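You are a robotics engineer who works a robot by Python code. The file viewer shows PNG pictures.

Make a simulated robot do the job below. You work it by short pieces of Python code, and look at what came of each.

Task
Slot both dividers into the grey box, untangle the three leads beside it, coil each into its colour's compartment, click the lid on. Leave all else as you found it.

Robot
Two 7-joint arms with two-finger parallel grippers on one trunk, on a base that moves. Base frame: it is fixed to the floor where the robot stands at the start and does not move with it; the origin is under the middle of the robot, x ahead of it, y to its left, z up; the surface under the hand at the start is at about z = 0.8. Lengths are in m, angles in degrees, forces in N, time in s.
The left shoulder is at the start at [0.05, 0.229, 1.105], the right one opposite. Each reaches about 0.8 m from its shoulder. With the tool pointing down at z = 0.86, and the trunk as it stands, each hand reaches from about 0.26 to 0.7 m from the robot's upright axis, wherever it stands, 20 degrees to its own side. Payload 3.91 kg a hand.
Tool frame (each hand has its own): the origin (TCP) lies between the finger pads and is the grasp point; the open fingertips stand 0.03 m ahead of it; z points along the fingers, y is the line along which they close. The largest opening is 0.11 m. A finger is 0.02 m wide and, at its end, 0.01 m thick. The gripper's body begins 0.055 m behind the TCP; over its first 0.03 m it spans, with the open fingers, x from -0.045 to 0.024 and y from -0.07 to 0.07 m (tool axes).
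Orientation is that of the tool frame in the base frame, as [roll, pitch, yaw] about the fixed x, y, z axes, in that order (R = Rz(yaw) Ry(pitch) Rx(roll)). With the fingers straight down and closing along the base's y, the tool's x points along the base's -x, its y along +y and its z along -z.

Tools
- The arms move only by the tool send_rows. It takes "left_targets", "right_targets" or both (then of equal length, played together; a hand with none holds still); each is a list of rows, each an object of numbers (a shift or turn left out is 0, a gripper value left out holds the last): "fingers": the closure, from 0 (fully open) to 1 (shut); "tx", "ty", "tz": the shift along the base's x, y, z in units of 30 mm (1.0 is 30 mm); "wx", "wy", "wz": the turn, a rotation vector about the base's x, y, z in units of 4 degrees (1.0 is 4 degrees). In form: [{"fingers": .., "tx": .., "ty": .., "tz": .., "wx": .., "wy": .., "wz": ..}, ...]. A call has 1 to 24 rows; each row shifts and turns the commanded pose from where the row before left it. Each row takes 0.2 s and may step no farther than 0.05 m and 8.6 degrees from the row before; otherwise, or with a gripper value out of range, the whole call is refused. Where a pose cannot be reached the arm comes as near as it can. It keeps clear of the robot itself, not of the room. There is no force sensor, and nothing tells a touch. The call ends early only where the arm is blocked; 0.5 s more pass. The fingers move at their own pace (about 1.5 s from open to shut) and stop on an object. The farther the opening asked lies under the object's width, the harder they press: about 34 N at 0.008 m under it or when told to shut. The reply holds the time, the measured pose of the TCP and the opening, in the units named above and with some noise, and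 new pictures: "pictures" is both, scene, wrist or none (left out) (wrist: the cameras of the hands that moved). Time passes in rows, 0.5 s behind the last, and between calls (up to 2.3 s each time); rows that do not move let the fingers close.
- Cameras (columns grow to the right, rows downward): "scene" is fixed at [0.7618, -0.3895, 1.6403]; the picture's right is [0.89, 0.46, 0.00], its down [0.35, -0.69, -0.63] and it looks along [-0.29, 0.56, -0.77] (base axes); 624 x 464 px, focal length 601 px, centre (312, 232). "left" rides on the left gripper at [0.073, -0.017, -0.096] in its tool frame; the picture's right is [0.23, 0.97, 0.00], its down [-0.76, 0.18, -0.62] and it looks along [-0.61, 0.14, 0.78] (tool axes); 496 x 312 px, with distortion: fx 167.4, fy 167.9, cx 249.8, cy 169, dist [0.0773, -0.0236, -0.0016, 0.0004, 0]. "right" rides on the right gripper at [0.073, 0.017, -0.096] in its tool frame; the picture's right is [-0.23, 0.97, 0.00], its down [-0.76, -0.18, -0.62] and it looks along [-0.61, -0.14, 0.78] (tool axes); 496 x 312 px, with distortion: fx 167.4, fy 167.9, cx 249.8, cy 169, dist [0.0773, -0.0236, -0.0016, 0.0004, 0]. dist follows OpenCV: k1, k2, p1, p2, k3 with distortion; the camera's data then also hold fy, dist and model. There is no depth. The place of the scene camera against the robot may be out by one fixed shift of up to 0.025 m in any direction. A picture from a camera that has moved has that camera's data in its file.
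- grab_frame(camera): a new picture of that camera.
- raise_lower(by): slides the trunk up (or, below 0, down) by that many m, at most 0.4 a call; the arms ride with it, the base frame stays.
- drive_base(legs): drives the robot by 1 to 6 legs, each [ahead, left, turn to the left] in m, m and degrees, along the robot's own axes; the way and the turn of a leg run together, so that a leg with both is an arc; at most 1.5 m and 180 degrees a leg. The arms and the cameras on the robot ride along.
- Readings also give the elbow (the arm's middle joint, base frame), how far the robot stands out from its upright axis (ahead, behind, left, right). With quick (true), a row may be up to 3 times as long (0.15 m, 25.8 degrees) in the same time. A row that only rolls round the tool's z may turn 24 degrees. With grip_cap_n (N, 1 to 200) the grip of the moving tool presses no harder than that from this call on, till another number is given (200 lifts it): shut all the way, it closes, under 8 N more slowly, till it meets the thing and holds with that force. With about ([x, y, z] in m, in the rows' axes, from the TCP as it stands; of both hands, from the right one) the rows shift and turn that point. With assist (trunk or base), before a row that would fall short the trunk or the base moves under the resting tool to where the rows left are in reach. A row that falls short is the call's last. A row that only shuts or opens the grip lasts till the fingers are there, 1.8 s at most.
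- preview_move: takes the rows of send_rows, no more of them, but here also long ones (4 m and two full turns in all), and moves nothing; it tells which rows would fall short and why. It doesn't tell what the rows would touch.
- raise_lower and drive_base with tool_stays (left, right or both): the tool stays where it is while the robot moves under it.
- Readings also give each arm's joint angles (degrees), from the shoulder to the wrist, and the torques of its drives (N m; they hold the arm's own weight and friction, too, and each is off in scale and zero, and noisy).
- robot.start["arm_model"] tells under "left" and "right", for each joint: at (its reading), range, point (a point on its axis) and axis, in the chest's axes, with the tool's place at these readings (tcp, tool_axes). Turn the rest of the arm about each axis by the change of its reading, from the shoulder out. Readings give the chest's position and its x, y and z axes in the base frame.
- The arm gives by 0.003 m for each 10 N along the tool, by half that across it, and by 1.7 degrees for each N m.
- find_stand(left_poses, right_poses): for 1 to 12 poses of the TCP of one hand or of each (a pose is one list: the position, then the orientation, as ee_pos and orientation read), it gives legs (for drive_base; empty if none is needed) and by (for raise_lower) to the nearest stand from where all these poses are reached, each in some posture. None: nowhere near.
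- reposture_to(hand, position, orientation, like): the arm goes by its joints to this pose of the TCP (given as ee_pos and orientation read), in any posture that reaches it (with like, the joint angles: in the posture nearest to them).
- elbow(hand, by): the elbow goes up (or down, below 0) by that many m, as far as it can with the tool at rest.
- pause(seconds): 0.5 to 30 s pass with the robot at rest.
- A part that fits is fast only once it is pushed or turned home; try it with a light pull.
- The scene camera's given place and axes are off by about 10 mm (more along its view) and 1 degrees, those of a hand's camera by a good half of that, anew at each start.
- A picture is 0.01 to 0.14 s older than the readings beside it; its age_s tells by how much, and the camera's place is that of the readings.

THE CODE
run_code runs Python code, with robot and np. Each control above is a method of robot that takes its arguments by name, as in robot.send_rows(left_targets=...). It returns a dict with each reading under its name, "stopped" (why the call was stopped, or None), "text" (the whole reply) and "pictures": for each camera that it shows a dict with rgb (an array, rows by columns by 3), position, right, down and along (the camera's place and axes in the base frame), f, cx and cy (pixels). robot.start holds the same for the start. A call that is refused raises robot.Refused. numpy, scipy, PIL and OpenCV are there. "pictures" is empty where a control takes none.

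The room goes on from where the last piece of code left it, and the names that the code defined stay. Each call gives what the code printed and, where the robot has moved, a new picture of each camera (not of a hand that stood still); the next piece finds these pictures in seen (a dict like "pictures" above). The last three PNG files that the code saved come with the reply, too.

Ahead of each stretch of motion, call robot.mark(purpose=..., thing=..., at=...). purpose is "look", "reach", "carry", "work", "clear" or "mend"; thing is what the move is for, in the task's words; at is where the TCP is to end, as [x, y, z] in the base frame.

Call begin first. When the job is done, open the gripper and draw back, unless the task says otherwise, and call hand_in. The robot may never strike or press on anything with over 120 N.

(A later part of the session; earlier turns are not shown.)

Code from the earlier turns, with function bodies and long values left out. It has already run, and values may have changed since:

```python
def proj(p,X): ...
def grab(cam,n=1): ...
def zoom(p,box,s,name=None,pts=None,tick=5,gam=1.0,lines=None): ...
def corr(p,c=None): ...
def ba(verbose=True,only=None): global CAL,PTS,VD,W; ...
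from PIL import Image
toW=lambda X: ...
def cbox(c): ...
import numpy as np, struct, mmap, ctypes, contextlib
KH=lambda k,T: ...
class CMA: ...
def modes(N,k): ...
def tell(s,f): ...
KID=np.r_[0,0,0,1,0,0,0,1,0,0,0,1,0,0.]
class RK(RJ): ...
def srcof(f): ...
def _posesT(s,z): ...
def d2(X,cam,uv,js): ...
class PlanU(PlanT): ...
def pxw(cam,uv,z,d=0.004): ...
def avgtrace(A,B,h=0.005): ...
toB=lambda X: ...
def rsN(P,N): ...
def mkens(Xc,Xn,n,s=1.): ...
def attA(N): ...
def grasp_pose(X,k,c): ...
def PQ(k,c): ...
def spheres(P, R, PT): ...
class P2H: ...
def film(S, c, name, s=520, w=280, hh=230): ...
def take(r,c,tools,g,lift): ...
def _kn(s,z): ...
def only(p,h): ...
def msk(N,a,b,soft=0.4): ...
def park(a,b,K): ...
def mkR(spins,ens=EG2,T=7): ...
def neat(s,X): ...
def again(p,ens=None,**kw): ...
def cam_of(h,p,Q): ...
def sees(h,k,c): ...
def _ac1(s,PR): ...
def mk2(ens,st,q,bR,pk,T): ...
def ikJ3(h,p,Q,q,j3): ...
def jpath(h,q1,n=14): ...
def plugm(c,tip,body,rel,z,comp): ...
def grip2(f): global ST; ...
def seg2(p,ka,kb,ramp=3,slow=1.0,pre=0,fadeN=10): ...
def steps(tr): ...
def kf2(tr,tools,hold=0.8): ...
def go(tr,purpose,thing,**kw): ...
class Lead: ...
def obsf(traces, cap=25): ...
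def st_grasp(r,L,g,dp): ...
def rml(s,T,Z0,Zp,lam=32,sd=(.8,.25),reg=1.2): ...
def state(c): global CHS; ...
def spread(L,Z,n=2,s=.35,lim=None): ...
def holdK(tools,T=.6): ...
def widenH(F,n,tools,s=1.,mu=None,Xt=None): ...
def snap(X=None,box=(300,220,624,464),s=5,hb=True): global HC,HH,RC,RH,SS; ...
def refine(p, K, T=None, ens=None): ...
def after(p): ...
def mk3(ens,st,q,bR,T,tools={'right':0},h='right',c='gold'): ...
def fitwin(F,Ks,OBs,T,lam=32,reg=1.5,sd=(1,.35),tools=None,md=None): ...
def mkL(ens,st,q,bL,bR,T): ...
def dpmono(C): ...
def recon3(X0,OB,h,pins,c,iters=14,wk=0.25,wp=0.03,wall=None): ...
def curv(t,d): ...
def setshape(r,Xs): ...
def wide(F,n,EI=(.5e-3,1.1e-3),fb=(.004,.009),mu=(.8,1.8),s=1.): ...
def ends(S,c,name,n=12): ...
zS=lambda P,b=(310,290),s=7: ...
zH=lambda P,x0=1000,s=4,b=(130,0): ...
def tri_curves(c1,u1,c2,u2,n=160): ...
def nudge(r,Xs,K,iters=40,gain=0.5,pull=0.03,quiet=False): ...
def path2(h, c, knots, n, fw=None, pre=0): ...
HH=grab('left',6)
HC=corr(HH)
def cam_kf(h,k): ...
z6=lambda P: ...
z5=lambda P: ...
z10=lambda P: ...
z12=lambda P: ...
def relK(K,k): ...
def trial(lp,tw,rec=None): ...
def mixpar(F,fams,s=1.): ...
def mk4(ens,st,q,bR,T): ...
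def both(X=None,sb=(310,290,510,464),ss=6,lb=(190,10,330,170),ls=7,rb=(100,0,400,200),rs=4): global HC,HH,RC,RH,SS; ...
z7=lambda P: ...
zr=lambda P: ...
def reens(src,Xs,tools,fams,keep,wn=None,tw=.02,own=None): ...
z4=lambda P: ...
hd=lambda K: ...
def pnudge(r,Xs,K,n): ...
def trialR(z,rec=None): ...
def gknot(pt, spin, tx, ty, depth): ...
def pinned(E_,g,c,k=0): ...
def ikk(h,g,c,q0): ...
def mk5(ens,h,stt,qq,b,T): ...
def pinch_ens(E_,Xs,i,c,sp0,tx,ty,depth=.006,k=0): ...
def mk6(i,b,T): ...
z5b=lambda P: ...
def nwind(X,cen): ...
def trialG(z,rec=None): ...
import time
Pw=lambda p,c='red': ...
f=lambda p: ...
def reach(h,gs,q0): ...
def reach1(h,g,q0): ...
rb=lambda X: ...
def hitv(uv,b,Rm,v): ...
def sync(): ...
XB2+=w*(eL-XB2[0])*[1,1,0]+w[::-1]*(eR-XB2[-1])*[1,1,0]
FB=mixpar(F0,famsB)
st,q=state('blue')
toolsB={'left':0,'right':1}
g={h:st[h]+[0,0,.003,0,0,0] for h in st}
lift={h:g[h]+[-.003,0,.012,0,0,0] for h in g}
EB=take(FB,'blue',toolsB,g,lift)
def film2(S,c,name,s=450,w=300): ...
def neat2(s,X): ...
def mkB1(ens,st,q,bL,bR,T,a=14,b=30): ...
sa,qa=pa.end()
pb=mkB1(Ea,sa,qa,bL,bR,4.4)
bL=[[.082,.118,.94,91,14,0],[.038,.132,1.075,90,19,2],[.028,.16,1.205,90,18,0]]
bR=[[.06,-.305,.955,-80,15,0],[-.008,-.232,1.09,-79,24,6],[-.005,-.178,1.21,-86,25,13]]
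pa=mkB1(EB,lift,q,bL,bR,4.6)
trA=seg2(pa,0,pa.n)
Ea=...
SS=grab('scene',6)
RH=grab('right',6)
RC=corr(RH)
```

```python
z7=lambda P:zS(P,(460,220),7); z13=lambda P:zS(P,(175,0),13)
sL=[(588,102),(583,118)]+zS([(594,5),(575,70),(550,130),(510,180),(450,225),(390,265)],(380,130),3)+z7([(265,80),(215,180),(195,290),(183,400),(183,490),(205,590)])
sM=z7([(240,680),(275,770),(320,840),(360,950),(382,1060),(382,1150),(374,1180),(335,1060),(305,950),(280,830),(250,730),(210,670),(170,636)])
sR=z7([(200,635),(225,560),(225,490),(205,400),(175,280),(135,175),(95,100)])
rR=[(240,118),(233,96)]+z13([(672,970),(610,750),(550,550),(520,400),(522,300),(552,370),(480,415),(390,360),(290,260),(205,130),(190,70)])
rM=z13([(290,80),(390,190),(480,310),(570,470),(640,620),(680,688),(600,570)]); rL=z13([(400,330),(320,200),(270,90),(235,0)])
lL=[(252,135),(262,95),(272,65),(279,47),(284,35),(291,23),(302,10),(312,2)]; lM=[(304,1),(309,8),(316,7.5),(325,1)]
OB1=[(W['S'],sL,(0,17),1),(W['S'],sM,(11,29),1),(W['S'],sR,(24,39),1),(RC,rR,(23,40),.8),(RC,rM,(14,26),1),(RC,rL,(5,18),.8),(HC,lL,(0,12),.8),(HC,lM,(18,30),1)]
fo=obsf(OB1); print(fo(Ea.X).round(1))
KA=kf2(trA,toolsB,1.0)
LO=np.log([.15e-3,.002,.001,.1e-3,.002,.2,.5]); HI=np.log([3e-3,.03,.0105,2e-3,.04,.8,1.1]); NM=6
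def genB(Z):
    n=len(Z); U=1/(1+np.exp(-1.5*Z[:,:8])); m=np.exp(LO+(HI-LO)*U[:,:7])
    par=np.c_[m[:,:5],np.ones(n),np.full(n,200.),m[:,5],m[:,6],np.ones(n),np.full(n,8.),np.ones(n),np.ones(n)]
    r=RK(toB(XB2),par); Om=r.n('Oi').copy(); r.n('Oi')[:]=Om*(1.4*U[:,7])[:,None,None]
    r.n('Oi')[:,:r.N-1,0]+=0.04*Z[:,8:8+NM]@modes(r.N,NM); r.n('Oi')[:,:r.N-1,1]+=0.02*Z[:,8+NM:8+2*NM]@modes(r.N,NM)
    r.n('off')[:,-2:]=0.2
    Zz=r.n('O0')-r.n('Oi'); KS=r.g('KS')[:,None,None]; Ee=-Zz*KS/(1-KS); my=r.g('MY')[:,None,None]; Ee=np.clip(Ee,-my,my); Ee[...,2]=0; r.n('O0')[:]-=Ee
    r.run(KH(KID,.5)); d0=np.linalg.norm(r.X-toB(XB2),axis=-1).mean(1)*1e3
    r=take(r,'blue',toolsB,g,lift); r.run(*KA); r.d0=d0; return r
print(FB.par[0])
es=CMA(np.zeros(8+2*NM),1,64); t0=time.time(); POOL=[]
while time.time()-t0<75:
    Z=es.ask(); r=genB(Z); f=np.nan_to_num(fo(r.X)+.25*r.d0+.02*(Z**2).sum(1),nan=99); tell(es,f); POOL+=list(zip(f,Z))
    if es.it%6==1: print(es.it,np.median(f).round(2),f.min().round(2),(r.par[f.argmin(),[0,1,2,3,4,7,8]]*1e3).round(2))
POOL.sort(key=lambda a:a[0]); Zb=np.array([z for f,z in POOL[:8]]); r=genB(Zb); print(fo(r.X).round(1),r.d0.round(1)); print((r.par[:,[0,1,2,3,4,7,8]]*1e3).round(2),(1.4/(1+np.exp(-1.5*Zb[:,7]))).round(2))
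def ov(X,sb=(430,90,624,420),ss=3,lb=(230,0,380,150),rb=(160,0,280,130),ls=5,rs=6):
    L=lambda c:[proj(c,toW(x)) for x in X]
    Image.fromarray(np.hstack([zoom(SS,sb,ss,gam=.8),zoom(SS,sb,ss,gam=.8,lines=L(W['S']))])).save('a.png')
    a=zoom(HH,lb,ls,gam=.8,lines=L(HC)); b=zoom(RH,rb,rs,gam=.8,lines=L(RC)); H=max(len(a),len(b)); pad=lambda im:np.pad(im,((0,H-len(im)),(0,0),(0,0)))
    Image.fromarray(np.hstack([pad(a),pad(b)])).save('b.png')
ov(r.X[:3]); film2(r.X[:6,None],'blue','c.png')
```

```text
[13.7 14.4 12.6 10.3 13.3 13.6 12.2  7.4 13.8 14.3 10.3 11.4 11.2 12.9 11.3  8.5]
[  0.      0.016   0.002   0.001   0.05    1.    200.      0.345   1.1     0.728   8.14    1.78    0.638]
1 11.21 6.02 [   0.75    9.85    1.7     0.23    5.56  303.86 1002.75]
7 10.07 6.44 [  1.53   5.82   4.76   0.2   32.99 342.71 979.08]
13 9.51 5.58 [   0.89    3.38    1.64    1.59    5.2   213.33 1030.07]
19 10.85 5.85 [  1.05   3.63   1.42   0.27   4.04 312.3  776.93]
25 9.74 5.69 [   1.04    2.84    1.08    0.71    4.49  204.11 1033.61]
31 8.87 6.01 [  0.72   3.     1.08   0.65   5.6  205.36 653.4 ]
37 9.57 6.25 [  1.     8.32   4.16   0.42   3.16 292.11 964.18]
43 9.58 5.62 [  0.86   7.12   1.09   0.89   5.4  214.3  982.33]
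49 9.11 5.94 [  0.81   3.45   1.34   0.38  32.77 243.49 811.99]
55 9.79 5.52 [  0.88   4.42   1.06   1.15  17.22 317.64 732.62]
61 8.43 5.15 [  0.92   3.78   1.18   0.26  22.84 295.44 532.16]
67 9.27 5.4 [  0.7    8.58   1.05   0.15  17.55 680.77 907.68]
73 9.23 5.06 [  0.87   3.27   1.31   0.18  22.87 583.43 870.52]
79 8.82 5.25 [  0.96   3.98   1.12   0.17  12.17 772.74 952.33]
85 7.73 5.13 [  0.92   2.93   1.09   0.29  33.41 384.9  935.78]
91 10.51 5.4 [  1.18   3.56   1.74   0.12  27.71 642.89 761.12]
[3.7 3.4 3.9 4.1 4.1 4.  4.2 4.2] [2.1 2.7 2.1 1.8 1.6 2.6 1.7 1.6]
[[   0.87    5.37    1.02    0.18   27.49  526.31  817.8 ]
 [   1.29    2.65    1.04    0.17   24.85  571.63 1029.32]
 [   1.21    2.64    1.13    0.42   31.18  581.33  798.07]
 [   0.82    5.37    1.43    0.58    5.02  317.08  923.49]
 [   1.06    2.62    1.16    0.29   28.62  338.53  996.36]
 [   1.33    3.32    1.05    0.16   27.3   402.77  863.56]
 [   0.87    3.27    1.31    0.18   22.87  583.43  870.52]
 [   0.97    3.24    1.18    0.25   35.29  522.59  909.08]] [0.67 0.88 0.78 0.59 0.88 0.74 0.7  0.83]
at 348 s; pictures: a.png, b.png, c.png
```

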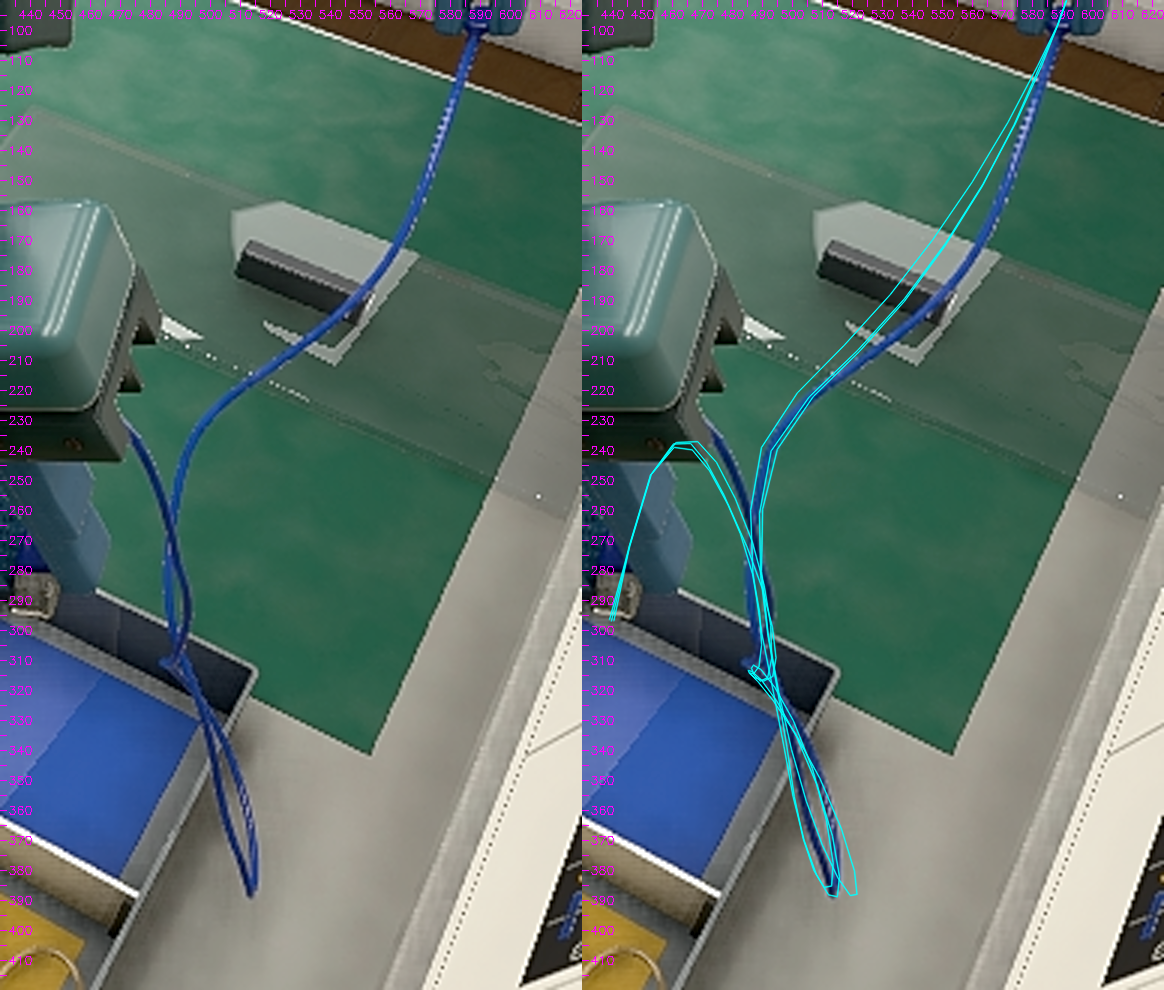

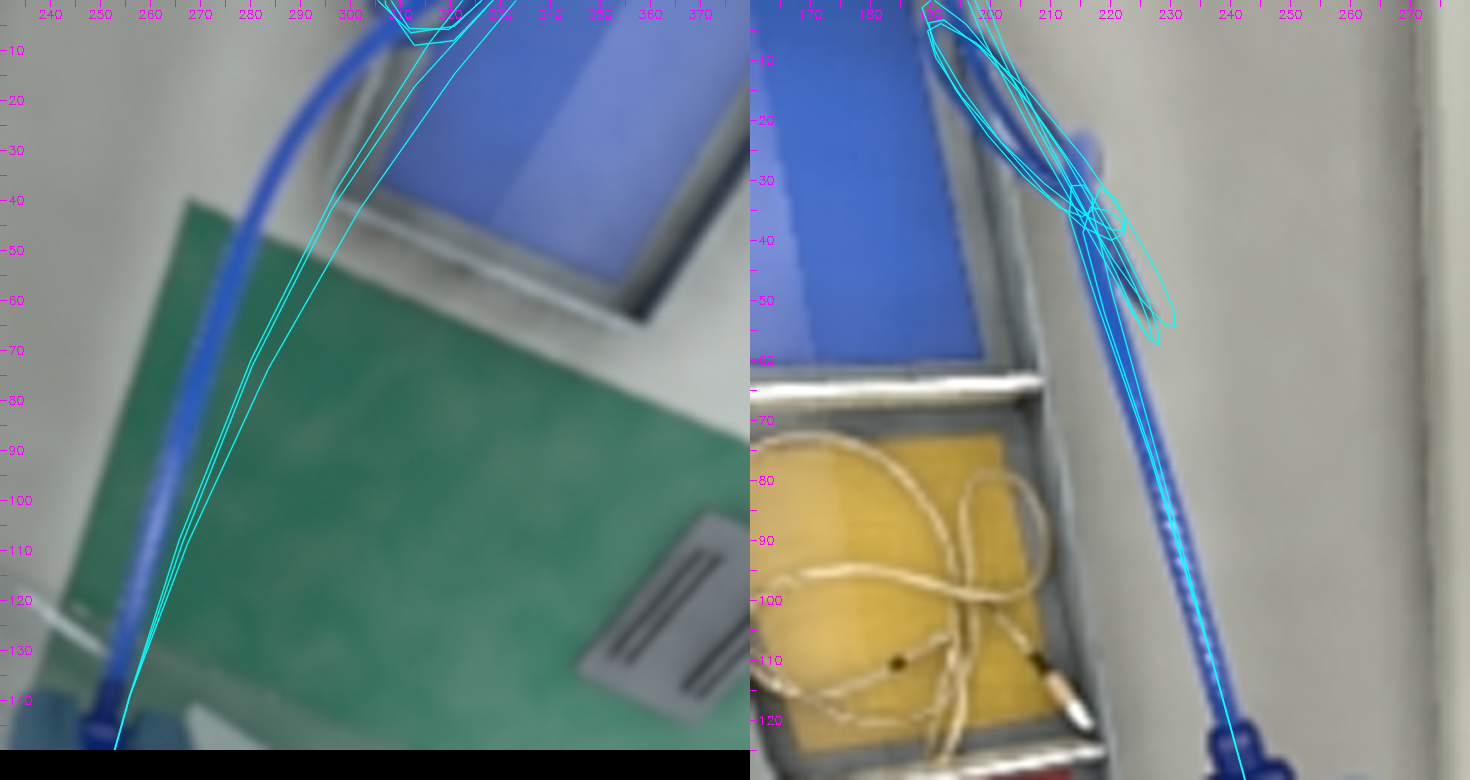

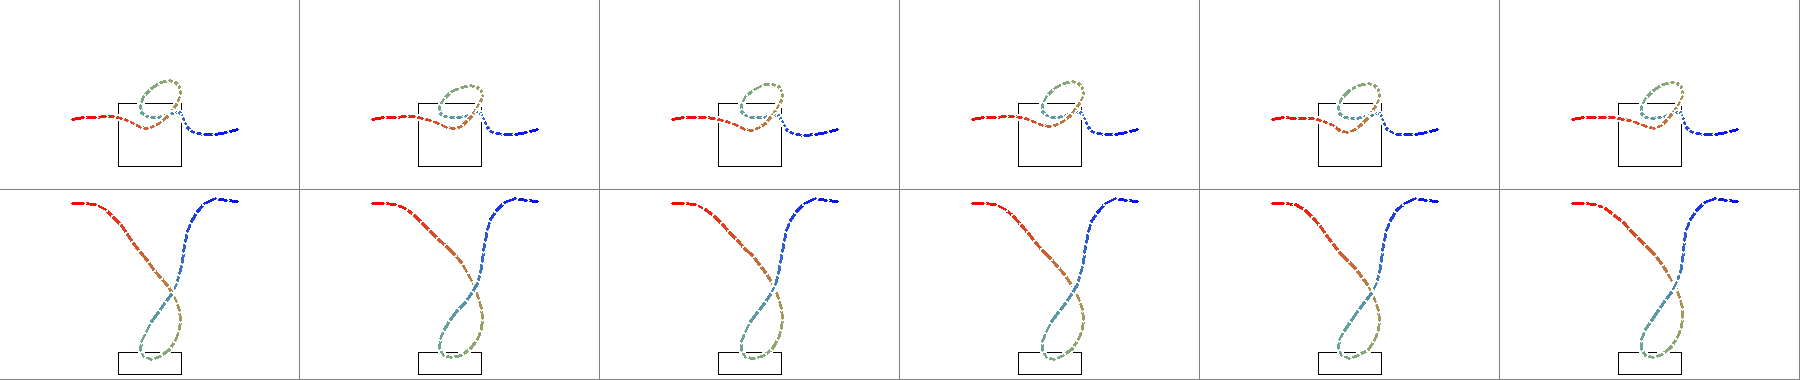

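```python
X1=recon3(r.X[0].astype(float),OB1,.025,[0,1,39,40,41],'blue',iters=8); print(fo(X1[None]).round(1)); print((X1-cbox('blue')*[1,1,0])[10:32:2].round(3))
Zp=np.array([z for f,z in POOL[:500]]); fp=np.array([f for f,z in POOL[:500]]); U=1/(1+np.exp(-1.5*Zp[:,:8])); print(fp[[0,100,499]])
# diverse pick over material
sel=[0]
for i in range(23):
    d=np.min(np.linalg.norm(U[:,None,:5]-U[sel][None,:,:5],axis=-1),1)-.08*(fp-fp[0]); sel.append(int(d.argmax()))
R1_=genB(Zp[sel]); E1=nudge(R1_,X1,toolsB,iters=20,gain=.35); ix=np.argsort(E1.drift)[:16]; E1=E1.pick(ix)
print(np.c_[(E1.par[:,[0,1,2,3,4,7,8]]*1e3).round(2),fo(E1.X).round(1)])
ov(np.r_[X1[None],E1.X[:2]])
st,q=state('blue')
bL=[[-.01,.18,1.23,80,20,4],[-.02,.15,1.16,75,28,0],[.0,.11,1.07,70,32,0],[.04,.11,1.01,70,30,0]]
bR=[[-.05,-.16,1.245,-88,15,16],[-.10,-.15,1.17,-88,0,16],[-.13,-.15,1.07,-80,-8,12],[-.05,-.16,1.0,-70,0,4]]
pb=mkB1(E1,st,q,bL,bR,5.6); pb.ws=2; pb.show(); pb.opt(130,48,2,(.9,.4)); film2(pb.S[:,0,:4],'blue','b.png'); ends(pb.S[-1,0],'blue','c.png')
```

```text
[2.]
[[ 0.016 -0.009  1.032]
 [ 0.035 -0.042  0.999]
 [ 0.068 -0.06   0.966]
 [ 0.094 -0.072  0.925]
 [ 0.11  -0.063  0.878]
 [ 0.109 -0.029  0.843]
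 [ 0.084  0.013  0.843]
 [ 0.052  0.018  0.877]
 [ 0.039 -0.005  0.92 ]
 [ 0.043 -0.034  0.96 ]
 [ 0.048 -0.056  1.004]]
[4.746 5.516 6.222]
drift mm [4.9 6.  5.  4.4 4.9 4.9 7.  5.4 5.6 4.6 4.5 5.5 4.3 4.9 5.9 4.6] dOi [0.07 0.09 0.14 0.05 0.1  0.13 0.05 0.08]
[[   1.06    2.7     7.99    1.21   25.38  236.23  836.44    2.7 ]
 [   0.84    6.43    6.      0.5     5.41  506.11  929.91    2.6 ]
 [   0.95    9.52    2.25    0.16    3.81  716.9   768.91    2.8 ]
 [   0.97    2.2     1.06    0.48   24.68  381.99  911.78    2.6 ]
 [   0.66    9.07    2.43    0.41    6.33  301.29  628.97    2.8 ]
 [   0.94    3.15    1.07    0.14    4.94  270.51  736.64    2.8 ]
 [   0.87    5.37    1.02    0.18   27.49  526.31  817.8     2.7 ]
 [   0.89    2.78    1.04    0.72    5.41  552.19  950.99    2.7 ]
 [   1.03    2.28    2.95    0.21   10.03  611.32  679.1     2.9 ]
 [   0.67    2.15    2.7     0.81    6.97  206.74  757.18    2.6 ]
 [   1.31    2.24    5.43    0.48    8.26  294.84  791.56    2.9 ]
 [   0.71    4.01    1.4     0.33   12.39  219.26  746.89    2.7 ]
 [   0.81    2.53    2.49    1.58   31.09  203.54 1026.49    2.7 ]
 [   0.74    5.83    1.66    1.06    5.97  599.04  925.05    2.8 ]
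 [   1.04    6.1     4.52    0.76   12.46  214.88 1030.26    2.9 ]
 [   1.11   10.88    1.15    0.24   13.8   229.83  914.13    2.9 ]]
f 3.01 arm 0.23 out [0 4 4 6 1 0 4 7 0 1 6 0 5 4 2 5] wind [1.  0.9 1.  0.1 0.9 1.  1.  1.  1.  1.1 0.5 1. ] turn [ 0.8  0.8  0.8 -0.3  0.7  0.9  0.8  0.9  0.8  0.9  0.9  0.9]
left E 0.0000 cl 0.031 qend [ 106.   49. -105.  100.   75.  -67.  132.]
[[ 0.028  0.16   1.205 90.    18.     0.   ]
 [-0.01   0.18   1.23  80.    20.     4.   ]
 [-0.02   0.15   1.16  75.    28.     0.   ]
 [ 0.     0.11   1.07  70.    32.     0.   ]
 [ 0.04   0.11   1.01  70.    30.     0.   ]]
right E 0.0001 cl 0.079 qend [102.  20. -97.  88. 103. -84. 131.]
[[ -0.005  -0.178   1.21  -86.     25.     13.   ]
 [ -0.05   -0.16    1.245 -88.     15.     16.   ]
 [ -0.1    -0.15    1.17  -88.      0.     16.   ]
 [ -0.13   -0.15    1.07  -80.     -8.     12.   ]
 [ -0.05   -0.16    1.    -70.      0.      4.   ]]
gap 0.056
it 104 med 2.44 -> 0.35
f 0.50 arm 0.24 out [0 0 0 0 0 0 0 0 0 0 0 0 0 0 0 0] wind [1.  1.1 1.1 1.1 1.1 1.1 1.1 1.1 1.1 1.1 1.1 1.1] turn [0.9 1.  1.1 1.  1.  1.1 1.1 1.  1.  1.  1.  1.1]
left E 0.0000 cl 0.027 qend [  97.   63. -102.   95.   83.  -45.  102.]
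[[  0.028   0.16    1.205  90.     18.      0.   ]
 [  0.01    0.156   1.222  91.     24.      4.   ]
 [  0.025   0.125   1.126  75.     28.      9.   ]
 [  0.041   0.133   1.04   72.     34.     -8.   ]
 [  0.062   0.189   0.981  60.     37.    -14.   ]]
right E 0.0001 cl 0.041 qend [ 104.   -2. -116.   58.  109.  -88.  141.]
[[ -0.005  -0.178   1.21  -86.     25.     13.   ]
 [ -0.055  -0.205   1.2   -76.     16.      5.   ]
 [ -0.084  -0.213   1.15  -79.      3.     -1.   ]
 [ -0.072  -0.212   1.09  -80.    -10.    -12.   ]
 [  0.012  -0.144   0.961 -92.     -1.    -14.   ]]
gap 0.104
at 348 s; pictures: a.png, b.png, c.png
```

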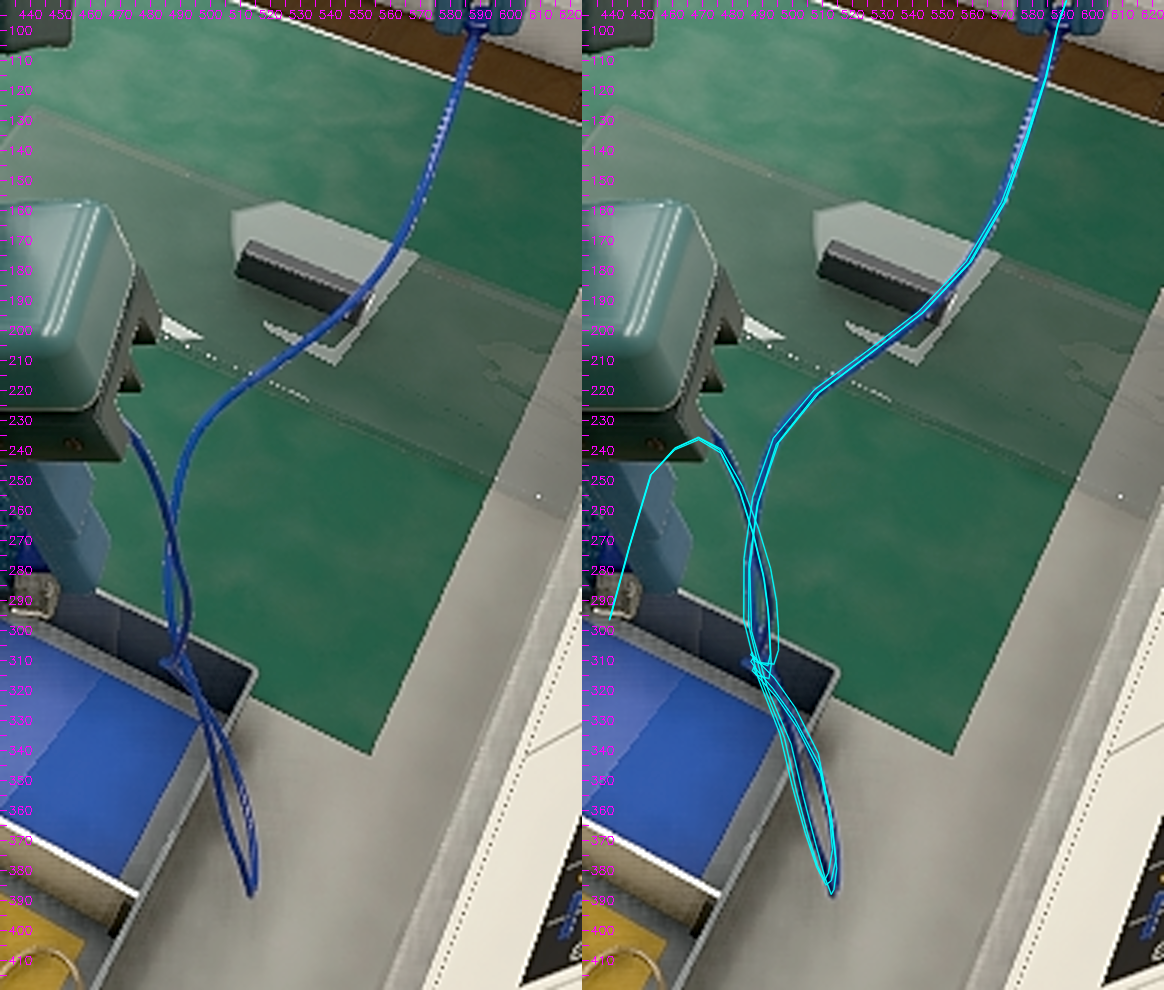

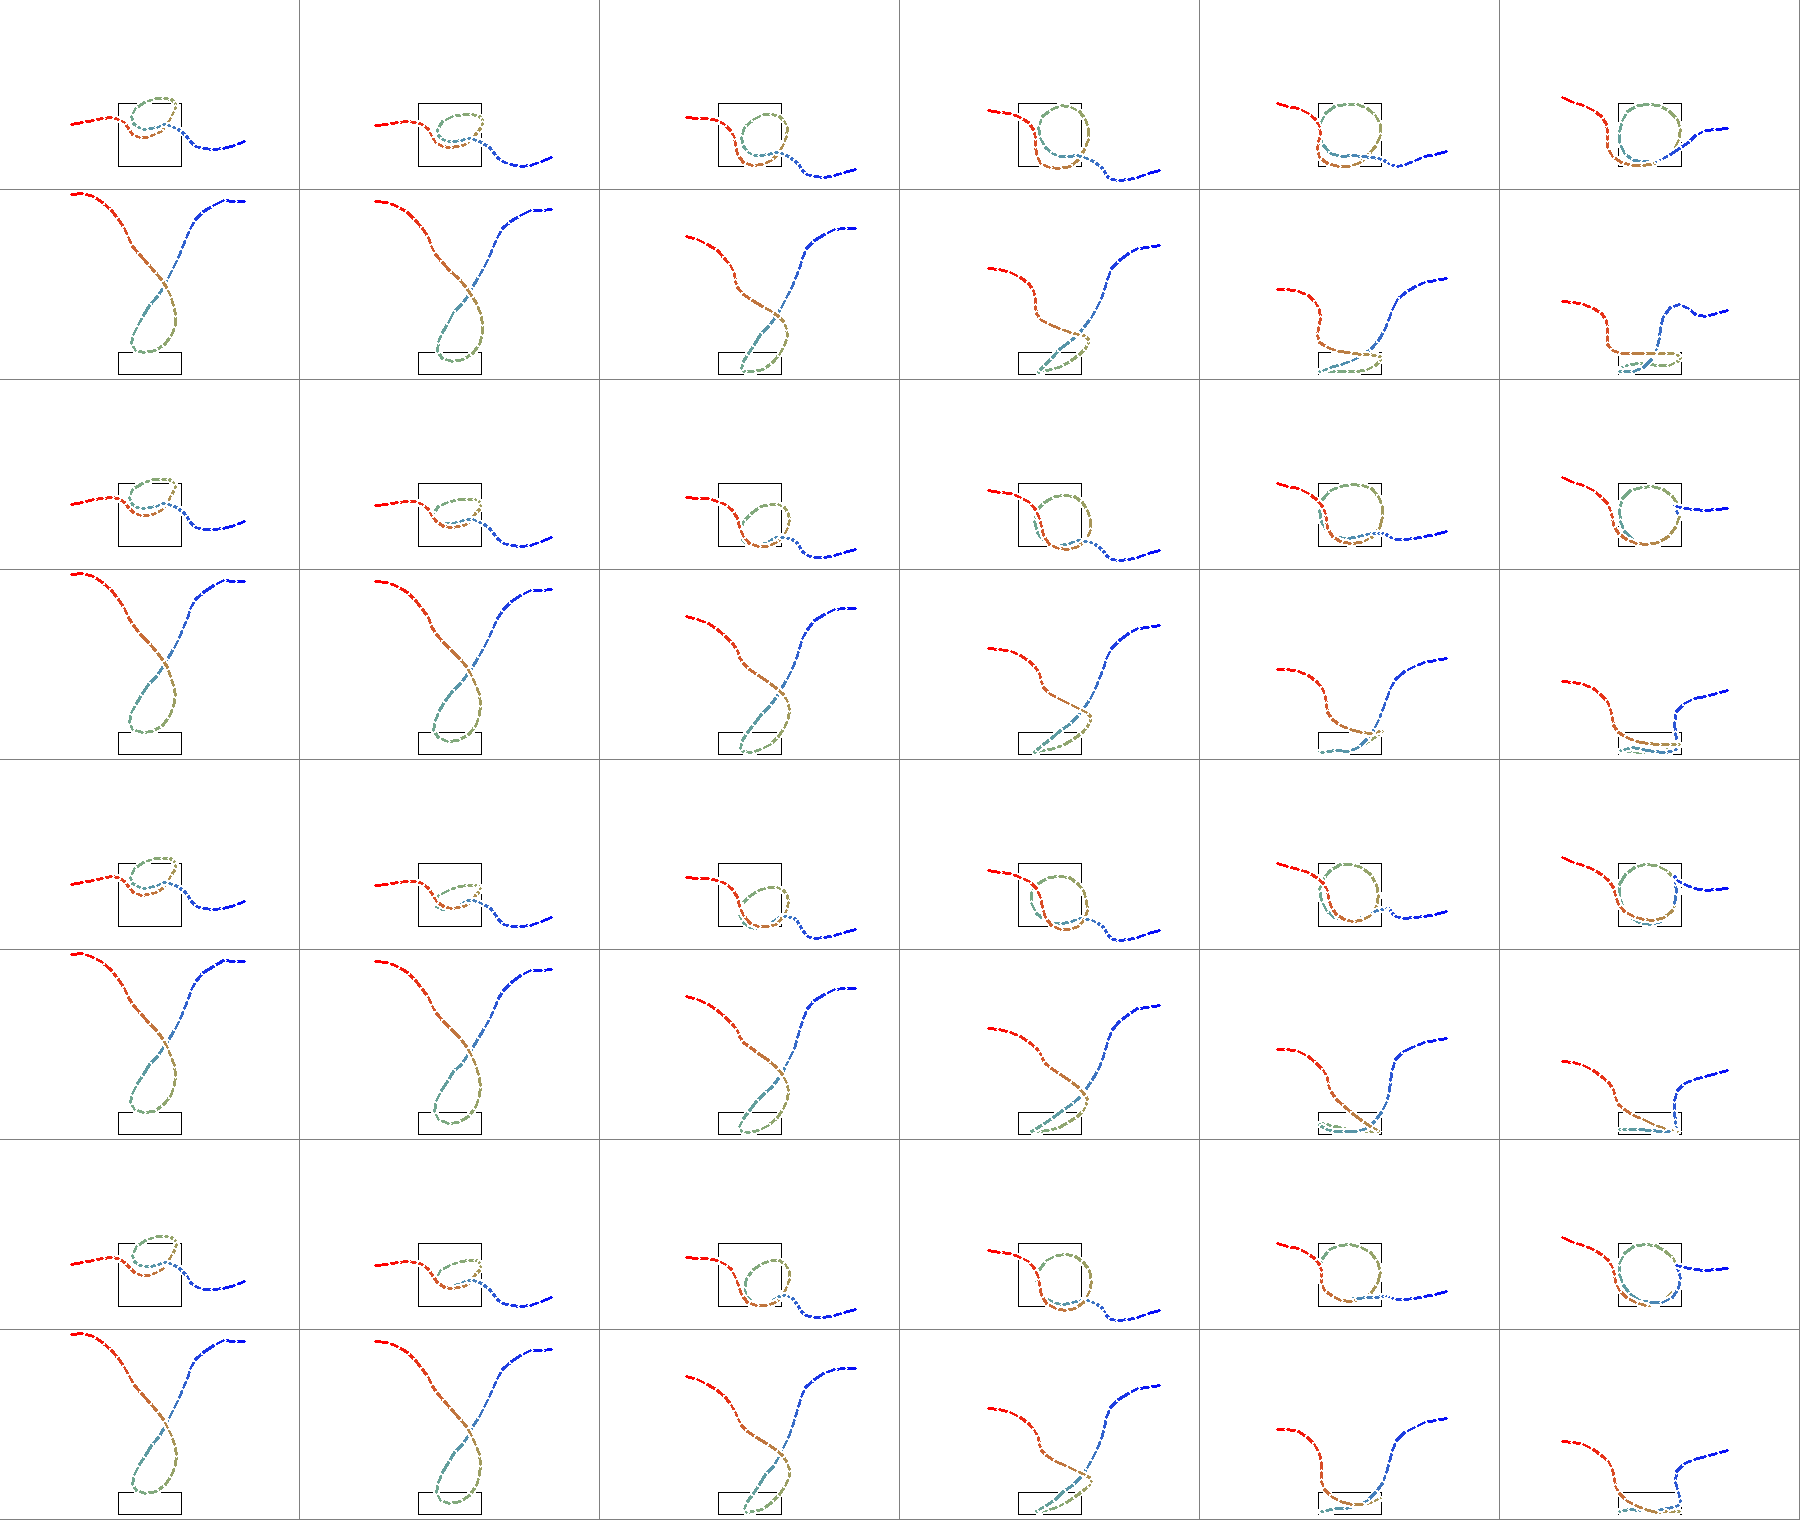

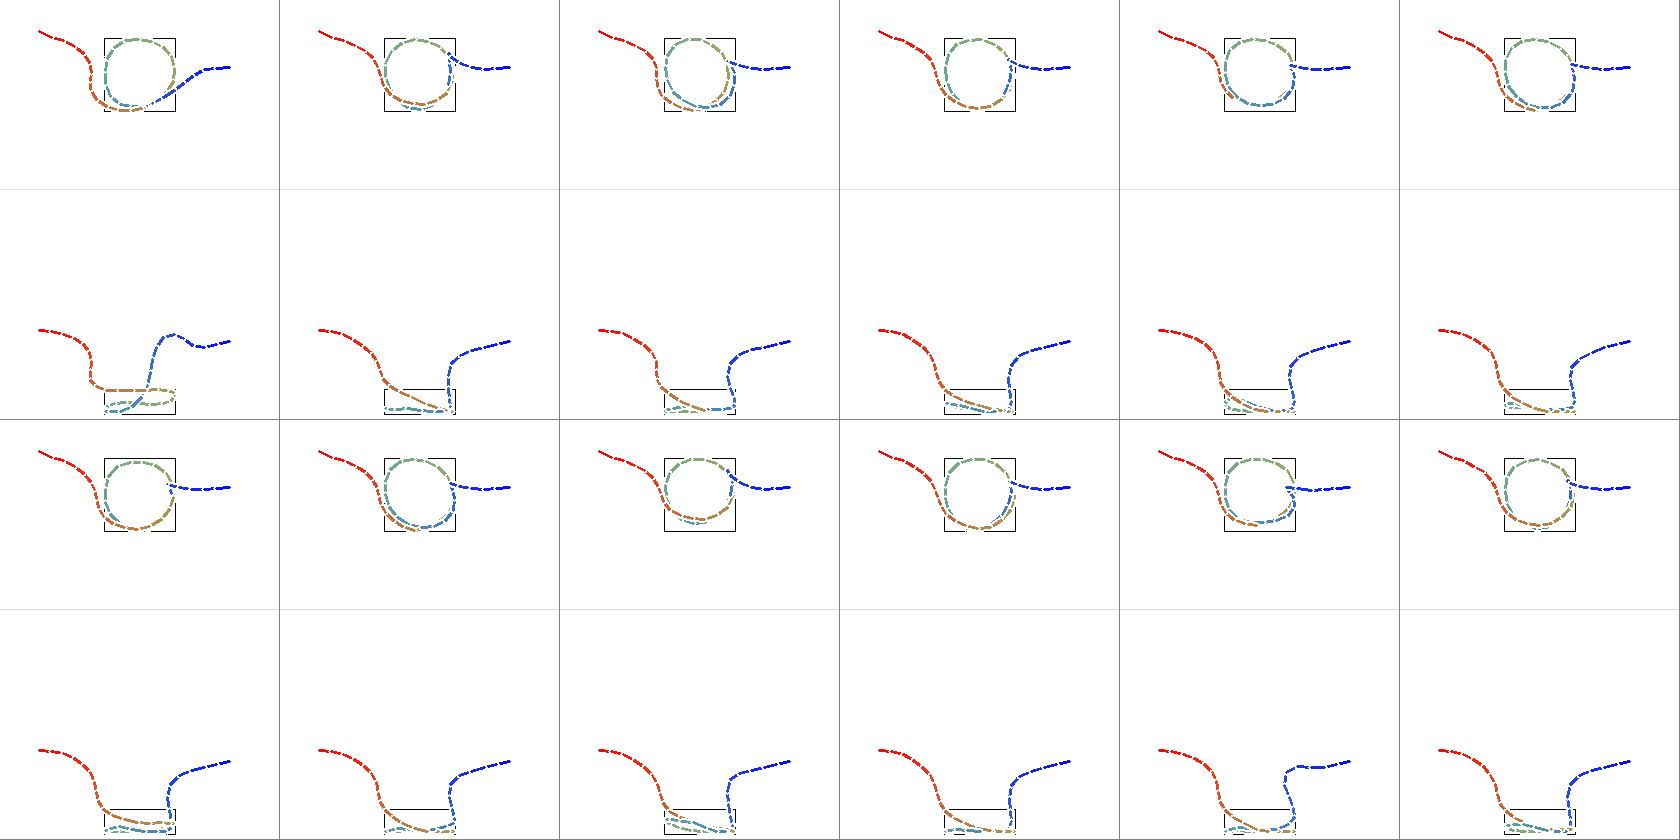

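```python
pb2=again(pb); pb2.base['left'][0,2]+=.012; pb2.base['right'][0,2]+=.022; pb2.show()
ka=int(pb2.n*.5); tr=seg2(pb2,0,ka); 
if pb2.f<.9 and go(tr,'carry','blue lead'):
    E2=E1.pick(range(len(E1.S))); E2.run(*kf2(tr,toolsB,1.0))
    both(None); ov(E2.X[:4],sb=(400,130,624,440),ss=3,lb=(200,0,420,150),rb=(120,0,300,150),ls=4,rs=4)
```

```text
f 0.53 arm 0.25 out [0 0 0 0 0 0 0 0 0 0 0 0 0 0 0 0] wind [1.1 1.1 1.1 1.1 1.1 1.1 1.1 1.1 1.1 1.1 1.1 1.1] turn [0.9 1.  1.1 1.  1.  1.1 1.1 1.  1.  1.  1.  1.1]
left E 0.0000 cl 0.026 qend [  98.   63. -102.   95.   83.  -45.  102.]
[[  0.028   0.16    1.205  90.     18.      0.   ]
 [  0.01    0.156   1.234  91.     24.      4.   ]
 [  0.025   0.125   1.126  75.     28.      9.   ]
 [  0.041   0.133   1.04   72.     34.     -8.   ]
 [  0.062   0.189   0.981  60.     37.    -14.   ]]
right E 0.0001 cl 0.041 qend [ 104.   -2. -116.   58.  109.  -88.  141.]
[[ -0.005  -0.178   1.21  -86.     25.     13.   ]
 [ -0.055  -0.205   1.222 -76.     16.      5.   ]
 [ -0.084  -0.213   1.15  -79.      3.     -1.   ]
 [ -0.072  -0.212   1.09  -80.    -10.    -12.   ]
 [  0.012  -0.144   0.961 -92.     -1.    -14.   ]]
gap 0.104
16 rows: every row is in reach
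{'left': (np.float64(0.021), np.float64(3.2), 16), 'right': (np.float64(0.013), np.float64(2.8), 16)}
t 352.0 stopped None
left [0.78, 0.2205, 1.127] [-153.2, 12.2, -101.7] open 0.0084 err mm [ 0.9 -2.1  1. ] deg [ 0.   0.2 -0.1]
   J [124.1, 43.7, -109.4, 95.1, 87.8, -80.7, 130.8] T [12.92, -1.84, 6.31, -2.23, -0.52, 0.22, 0.07] elb [0.4989, 0.4337, 1.2704]
right [0.6367, -0.1023, 1.152] [177.5, 2.2, 100.4] open 0.0151 err mm [1.4 0.  1.6] deg [-0.4  0.  -0.2]
   J [116.9, 26.3, -89.0, 91.1, 111.3, -102.1, 140.5] T [11.4, -0.78, 7.92, -4.97, -0.34, 0.12, 0.08] elb [0.4711, -0.3463, 1.2724]
at 352 s; pictures: scene, right, left, c.png, a.png, b.png
```

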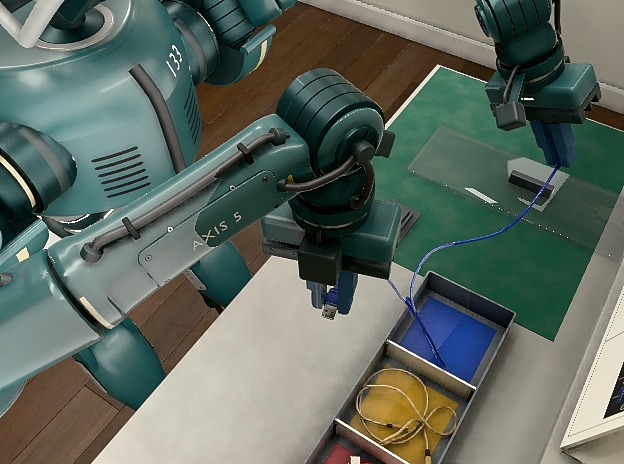

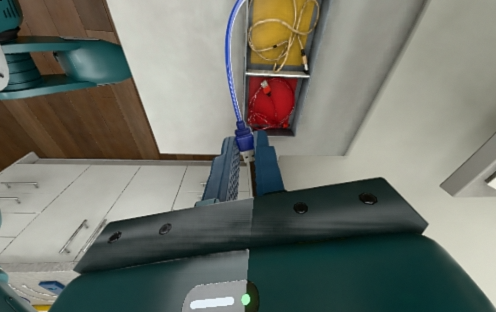

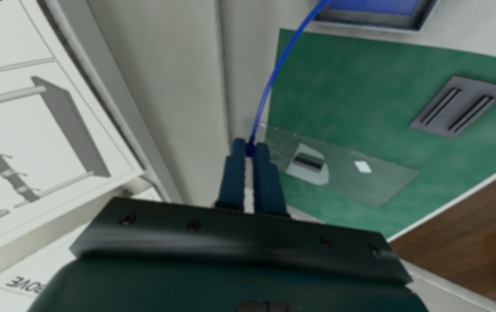

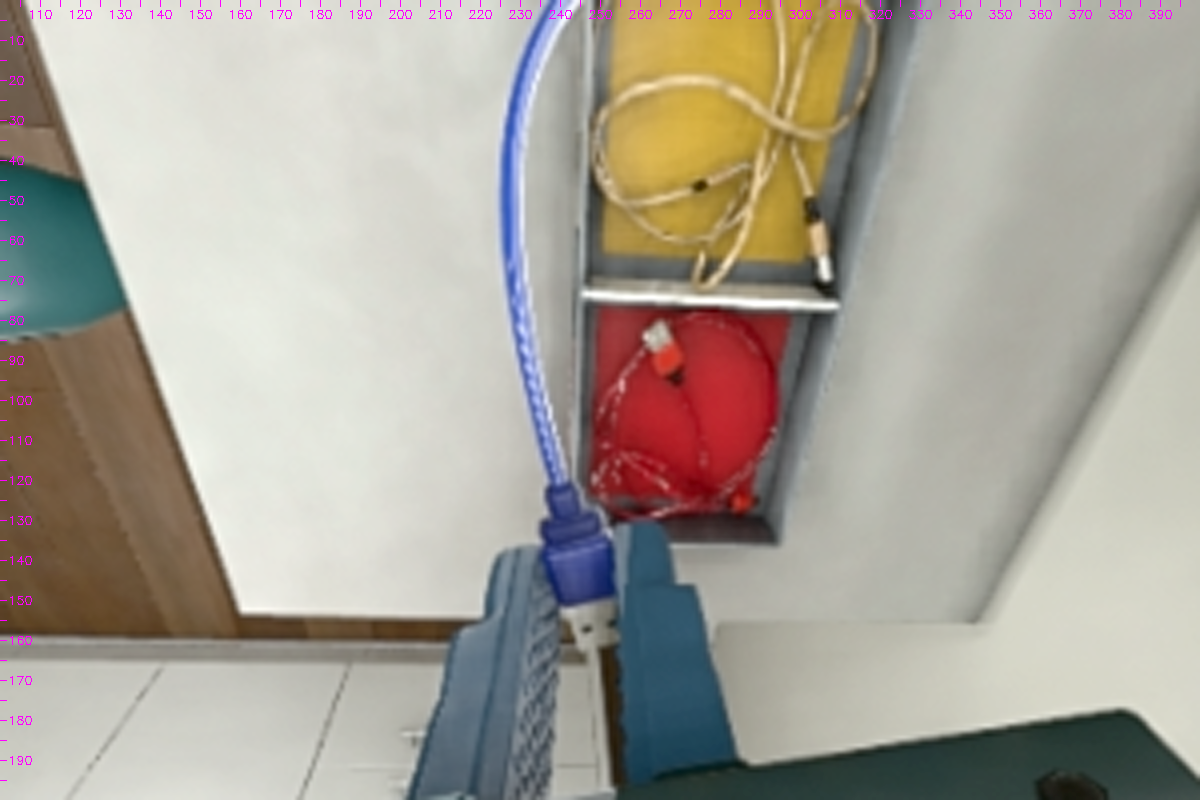

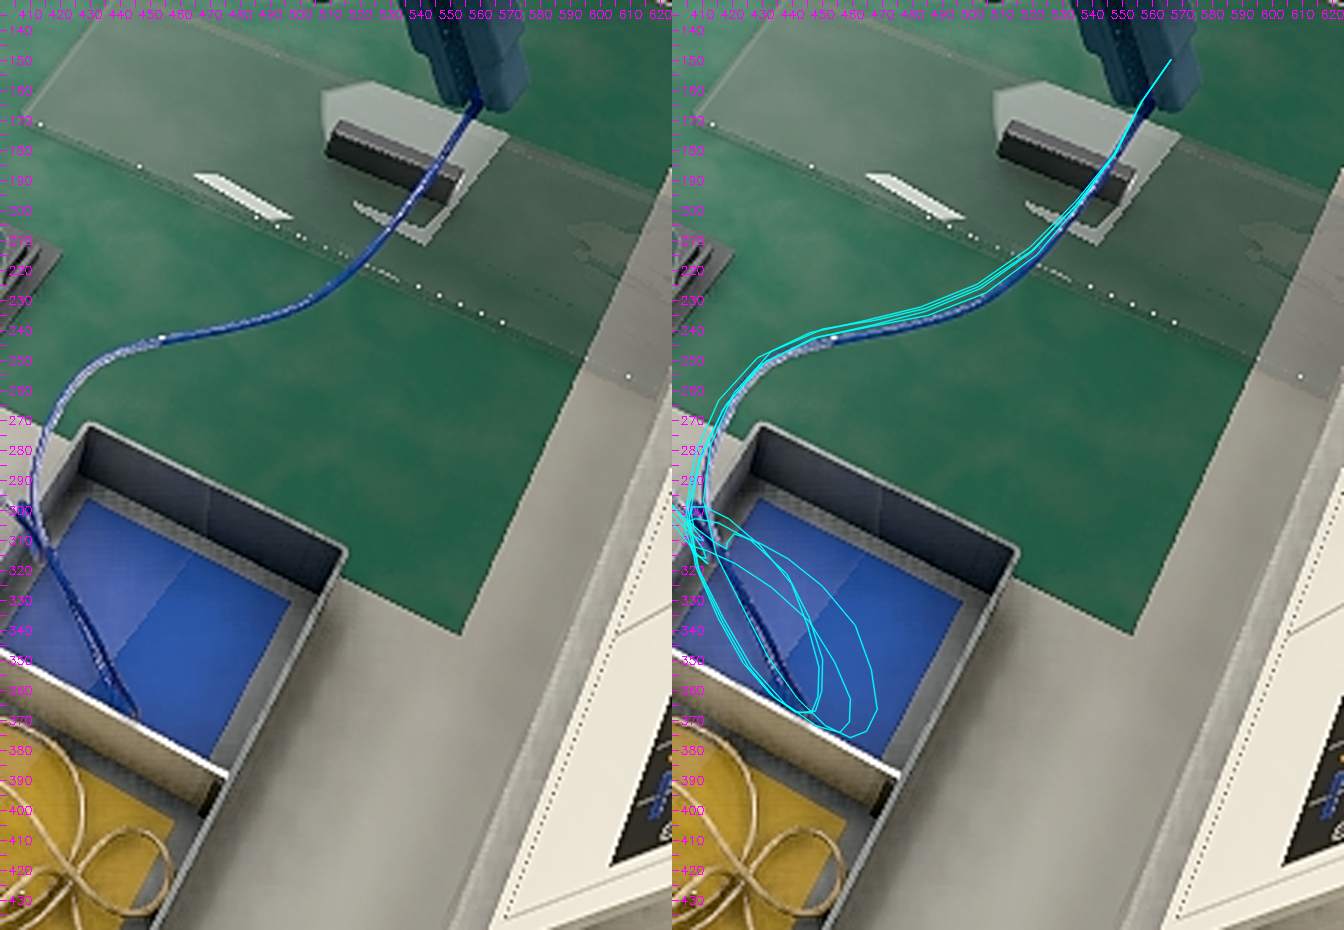

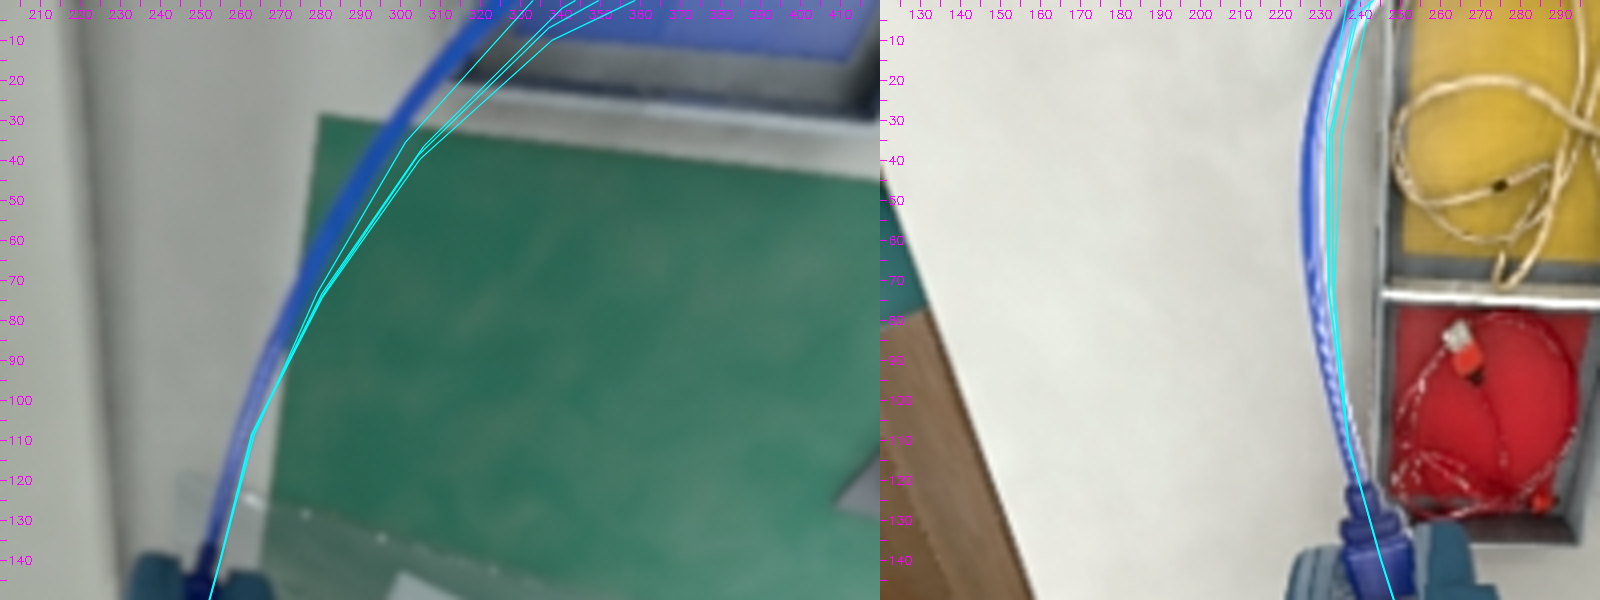

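```python
trB=tr; SS=grab('scene',8); S2b,HC2b,RC2b,HH2b,RH2b=SS,HC,RC,HH,RH
Image.fromarray(zoom(SS,(375,255,465,385),9,gam=.6)).save('a.png'); film2(E2.X[:6,None],'blue','b.png')
```

```text
at 352 s; pictures: a.png, b.png
```

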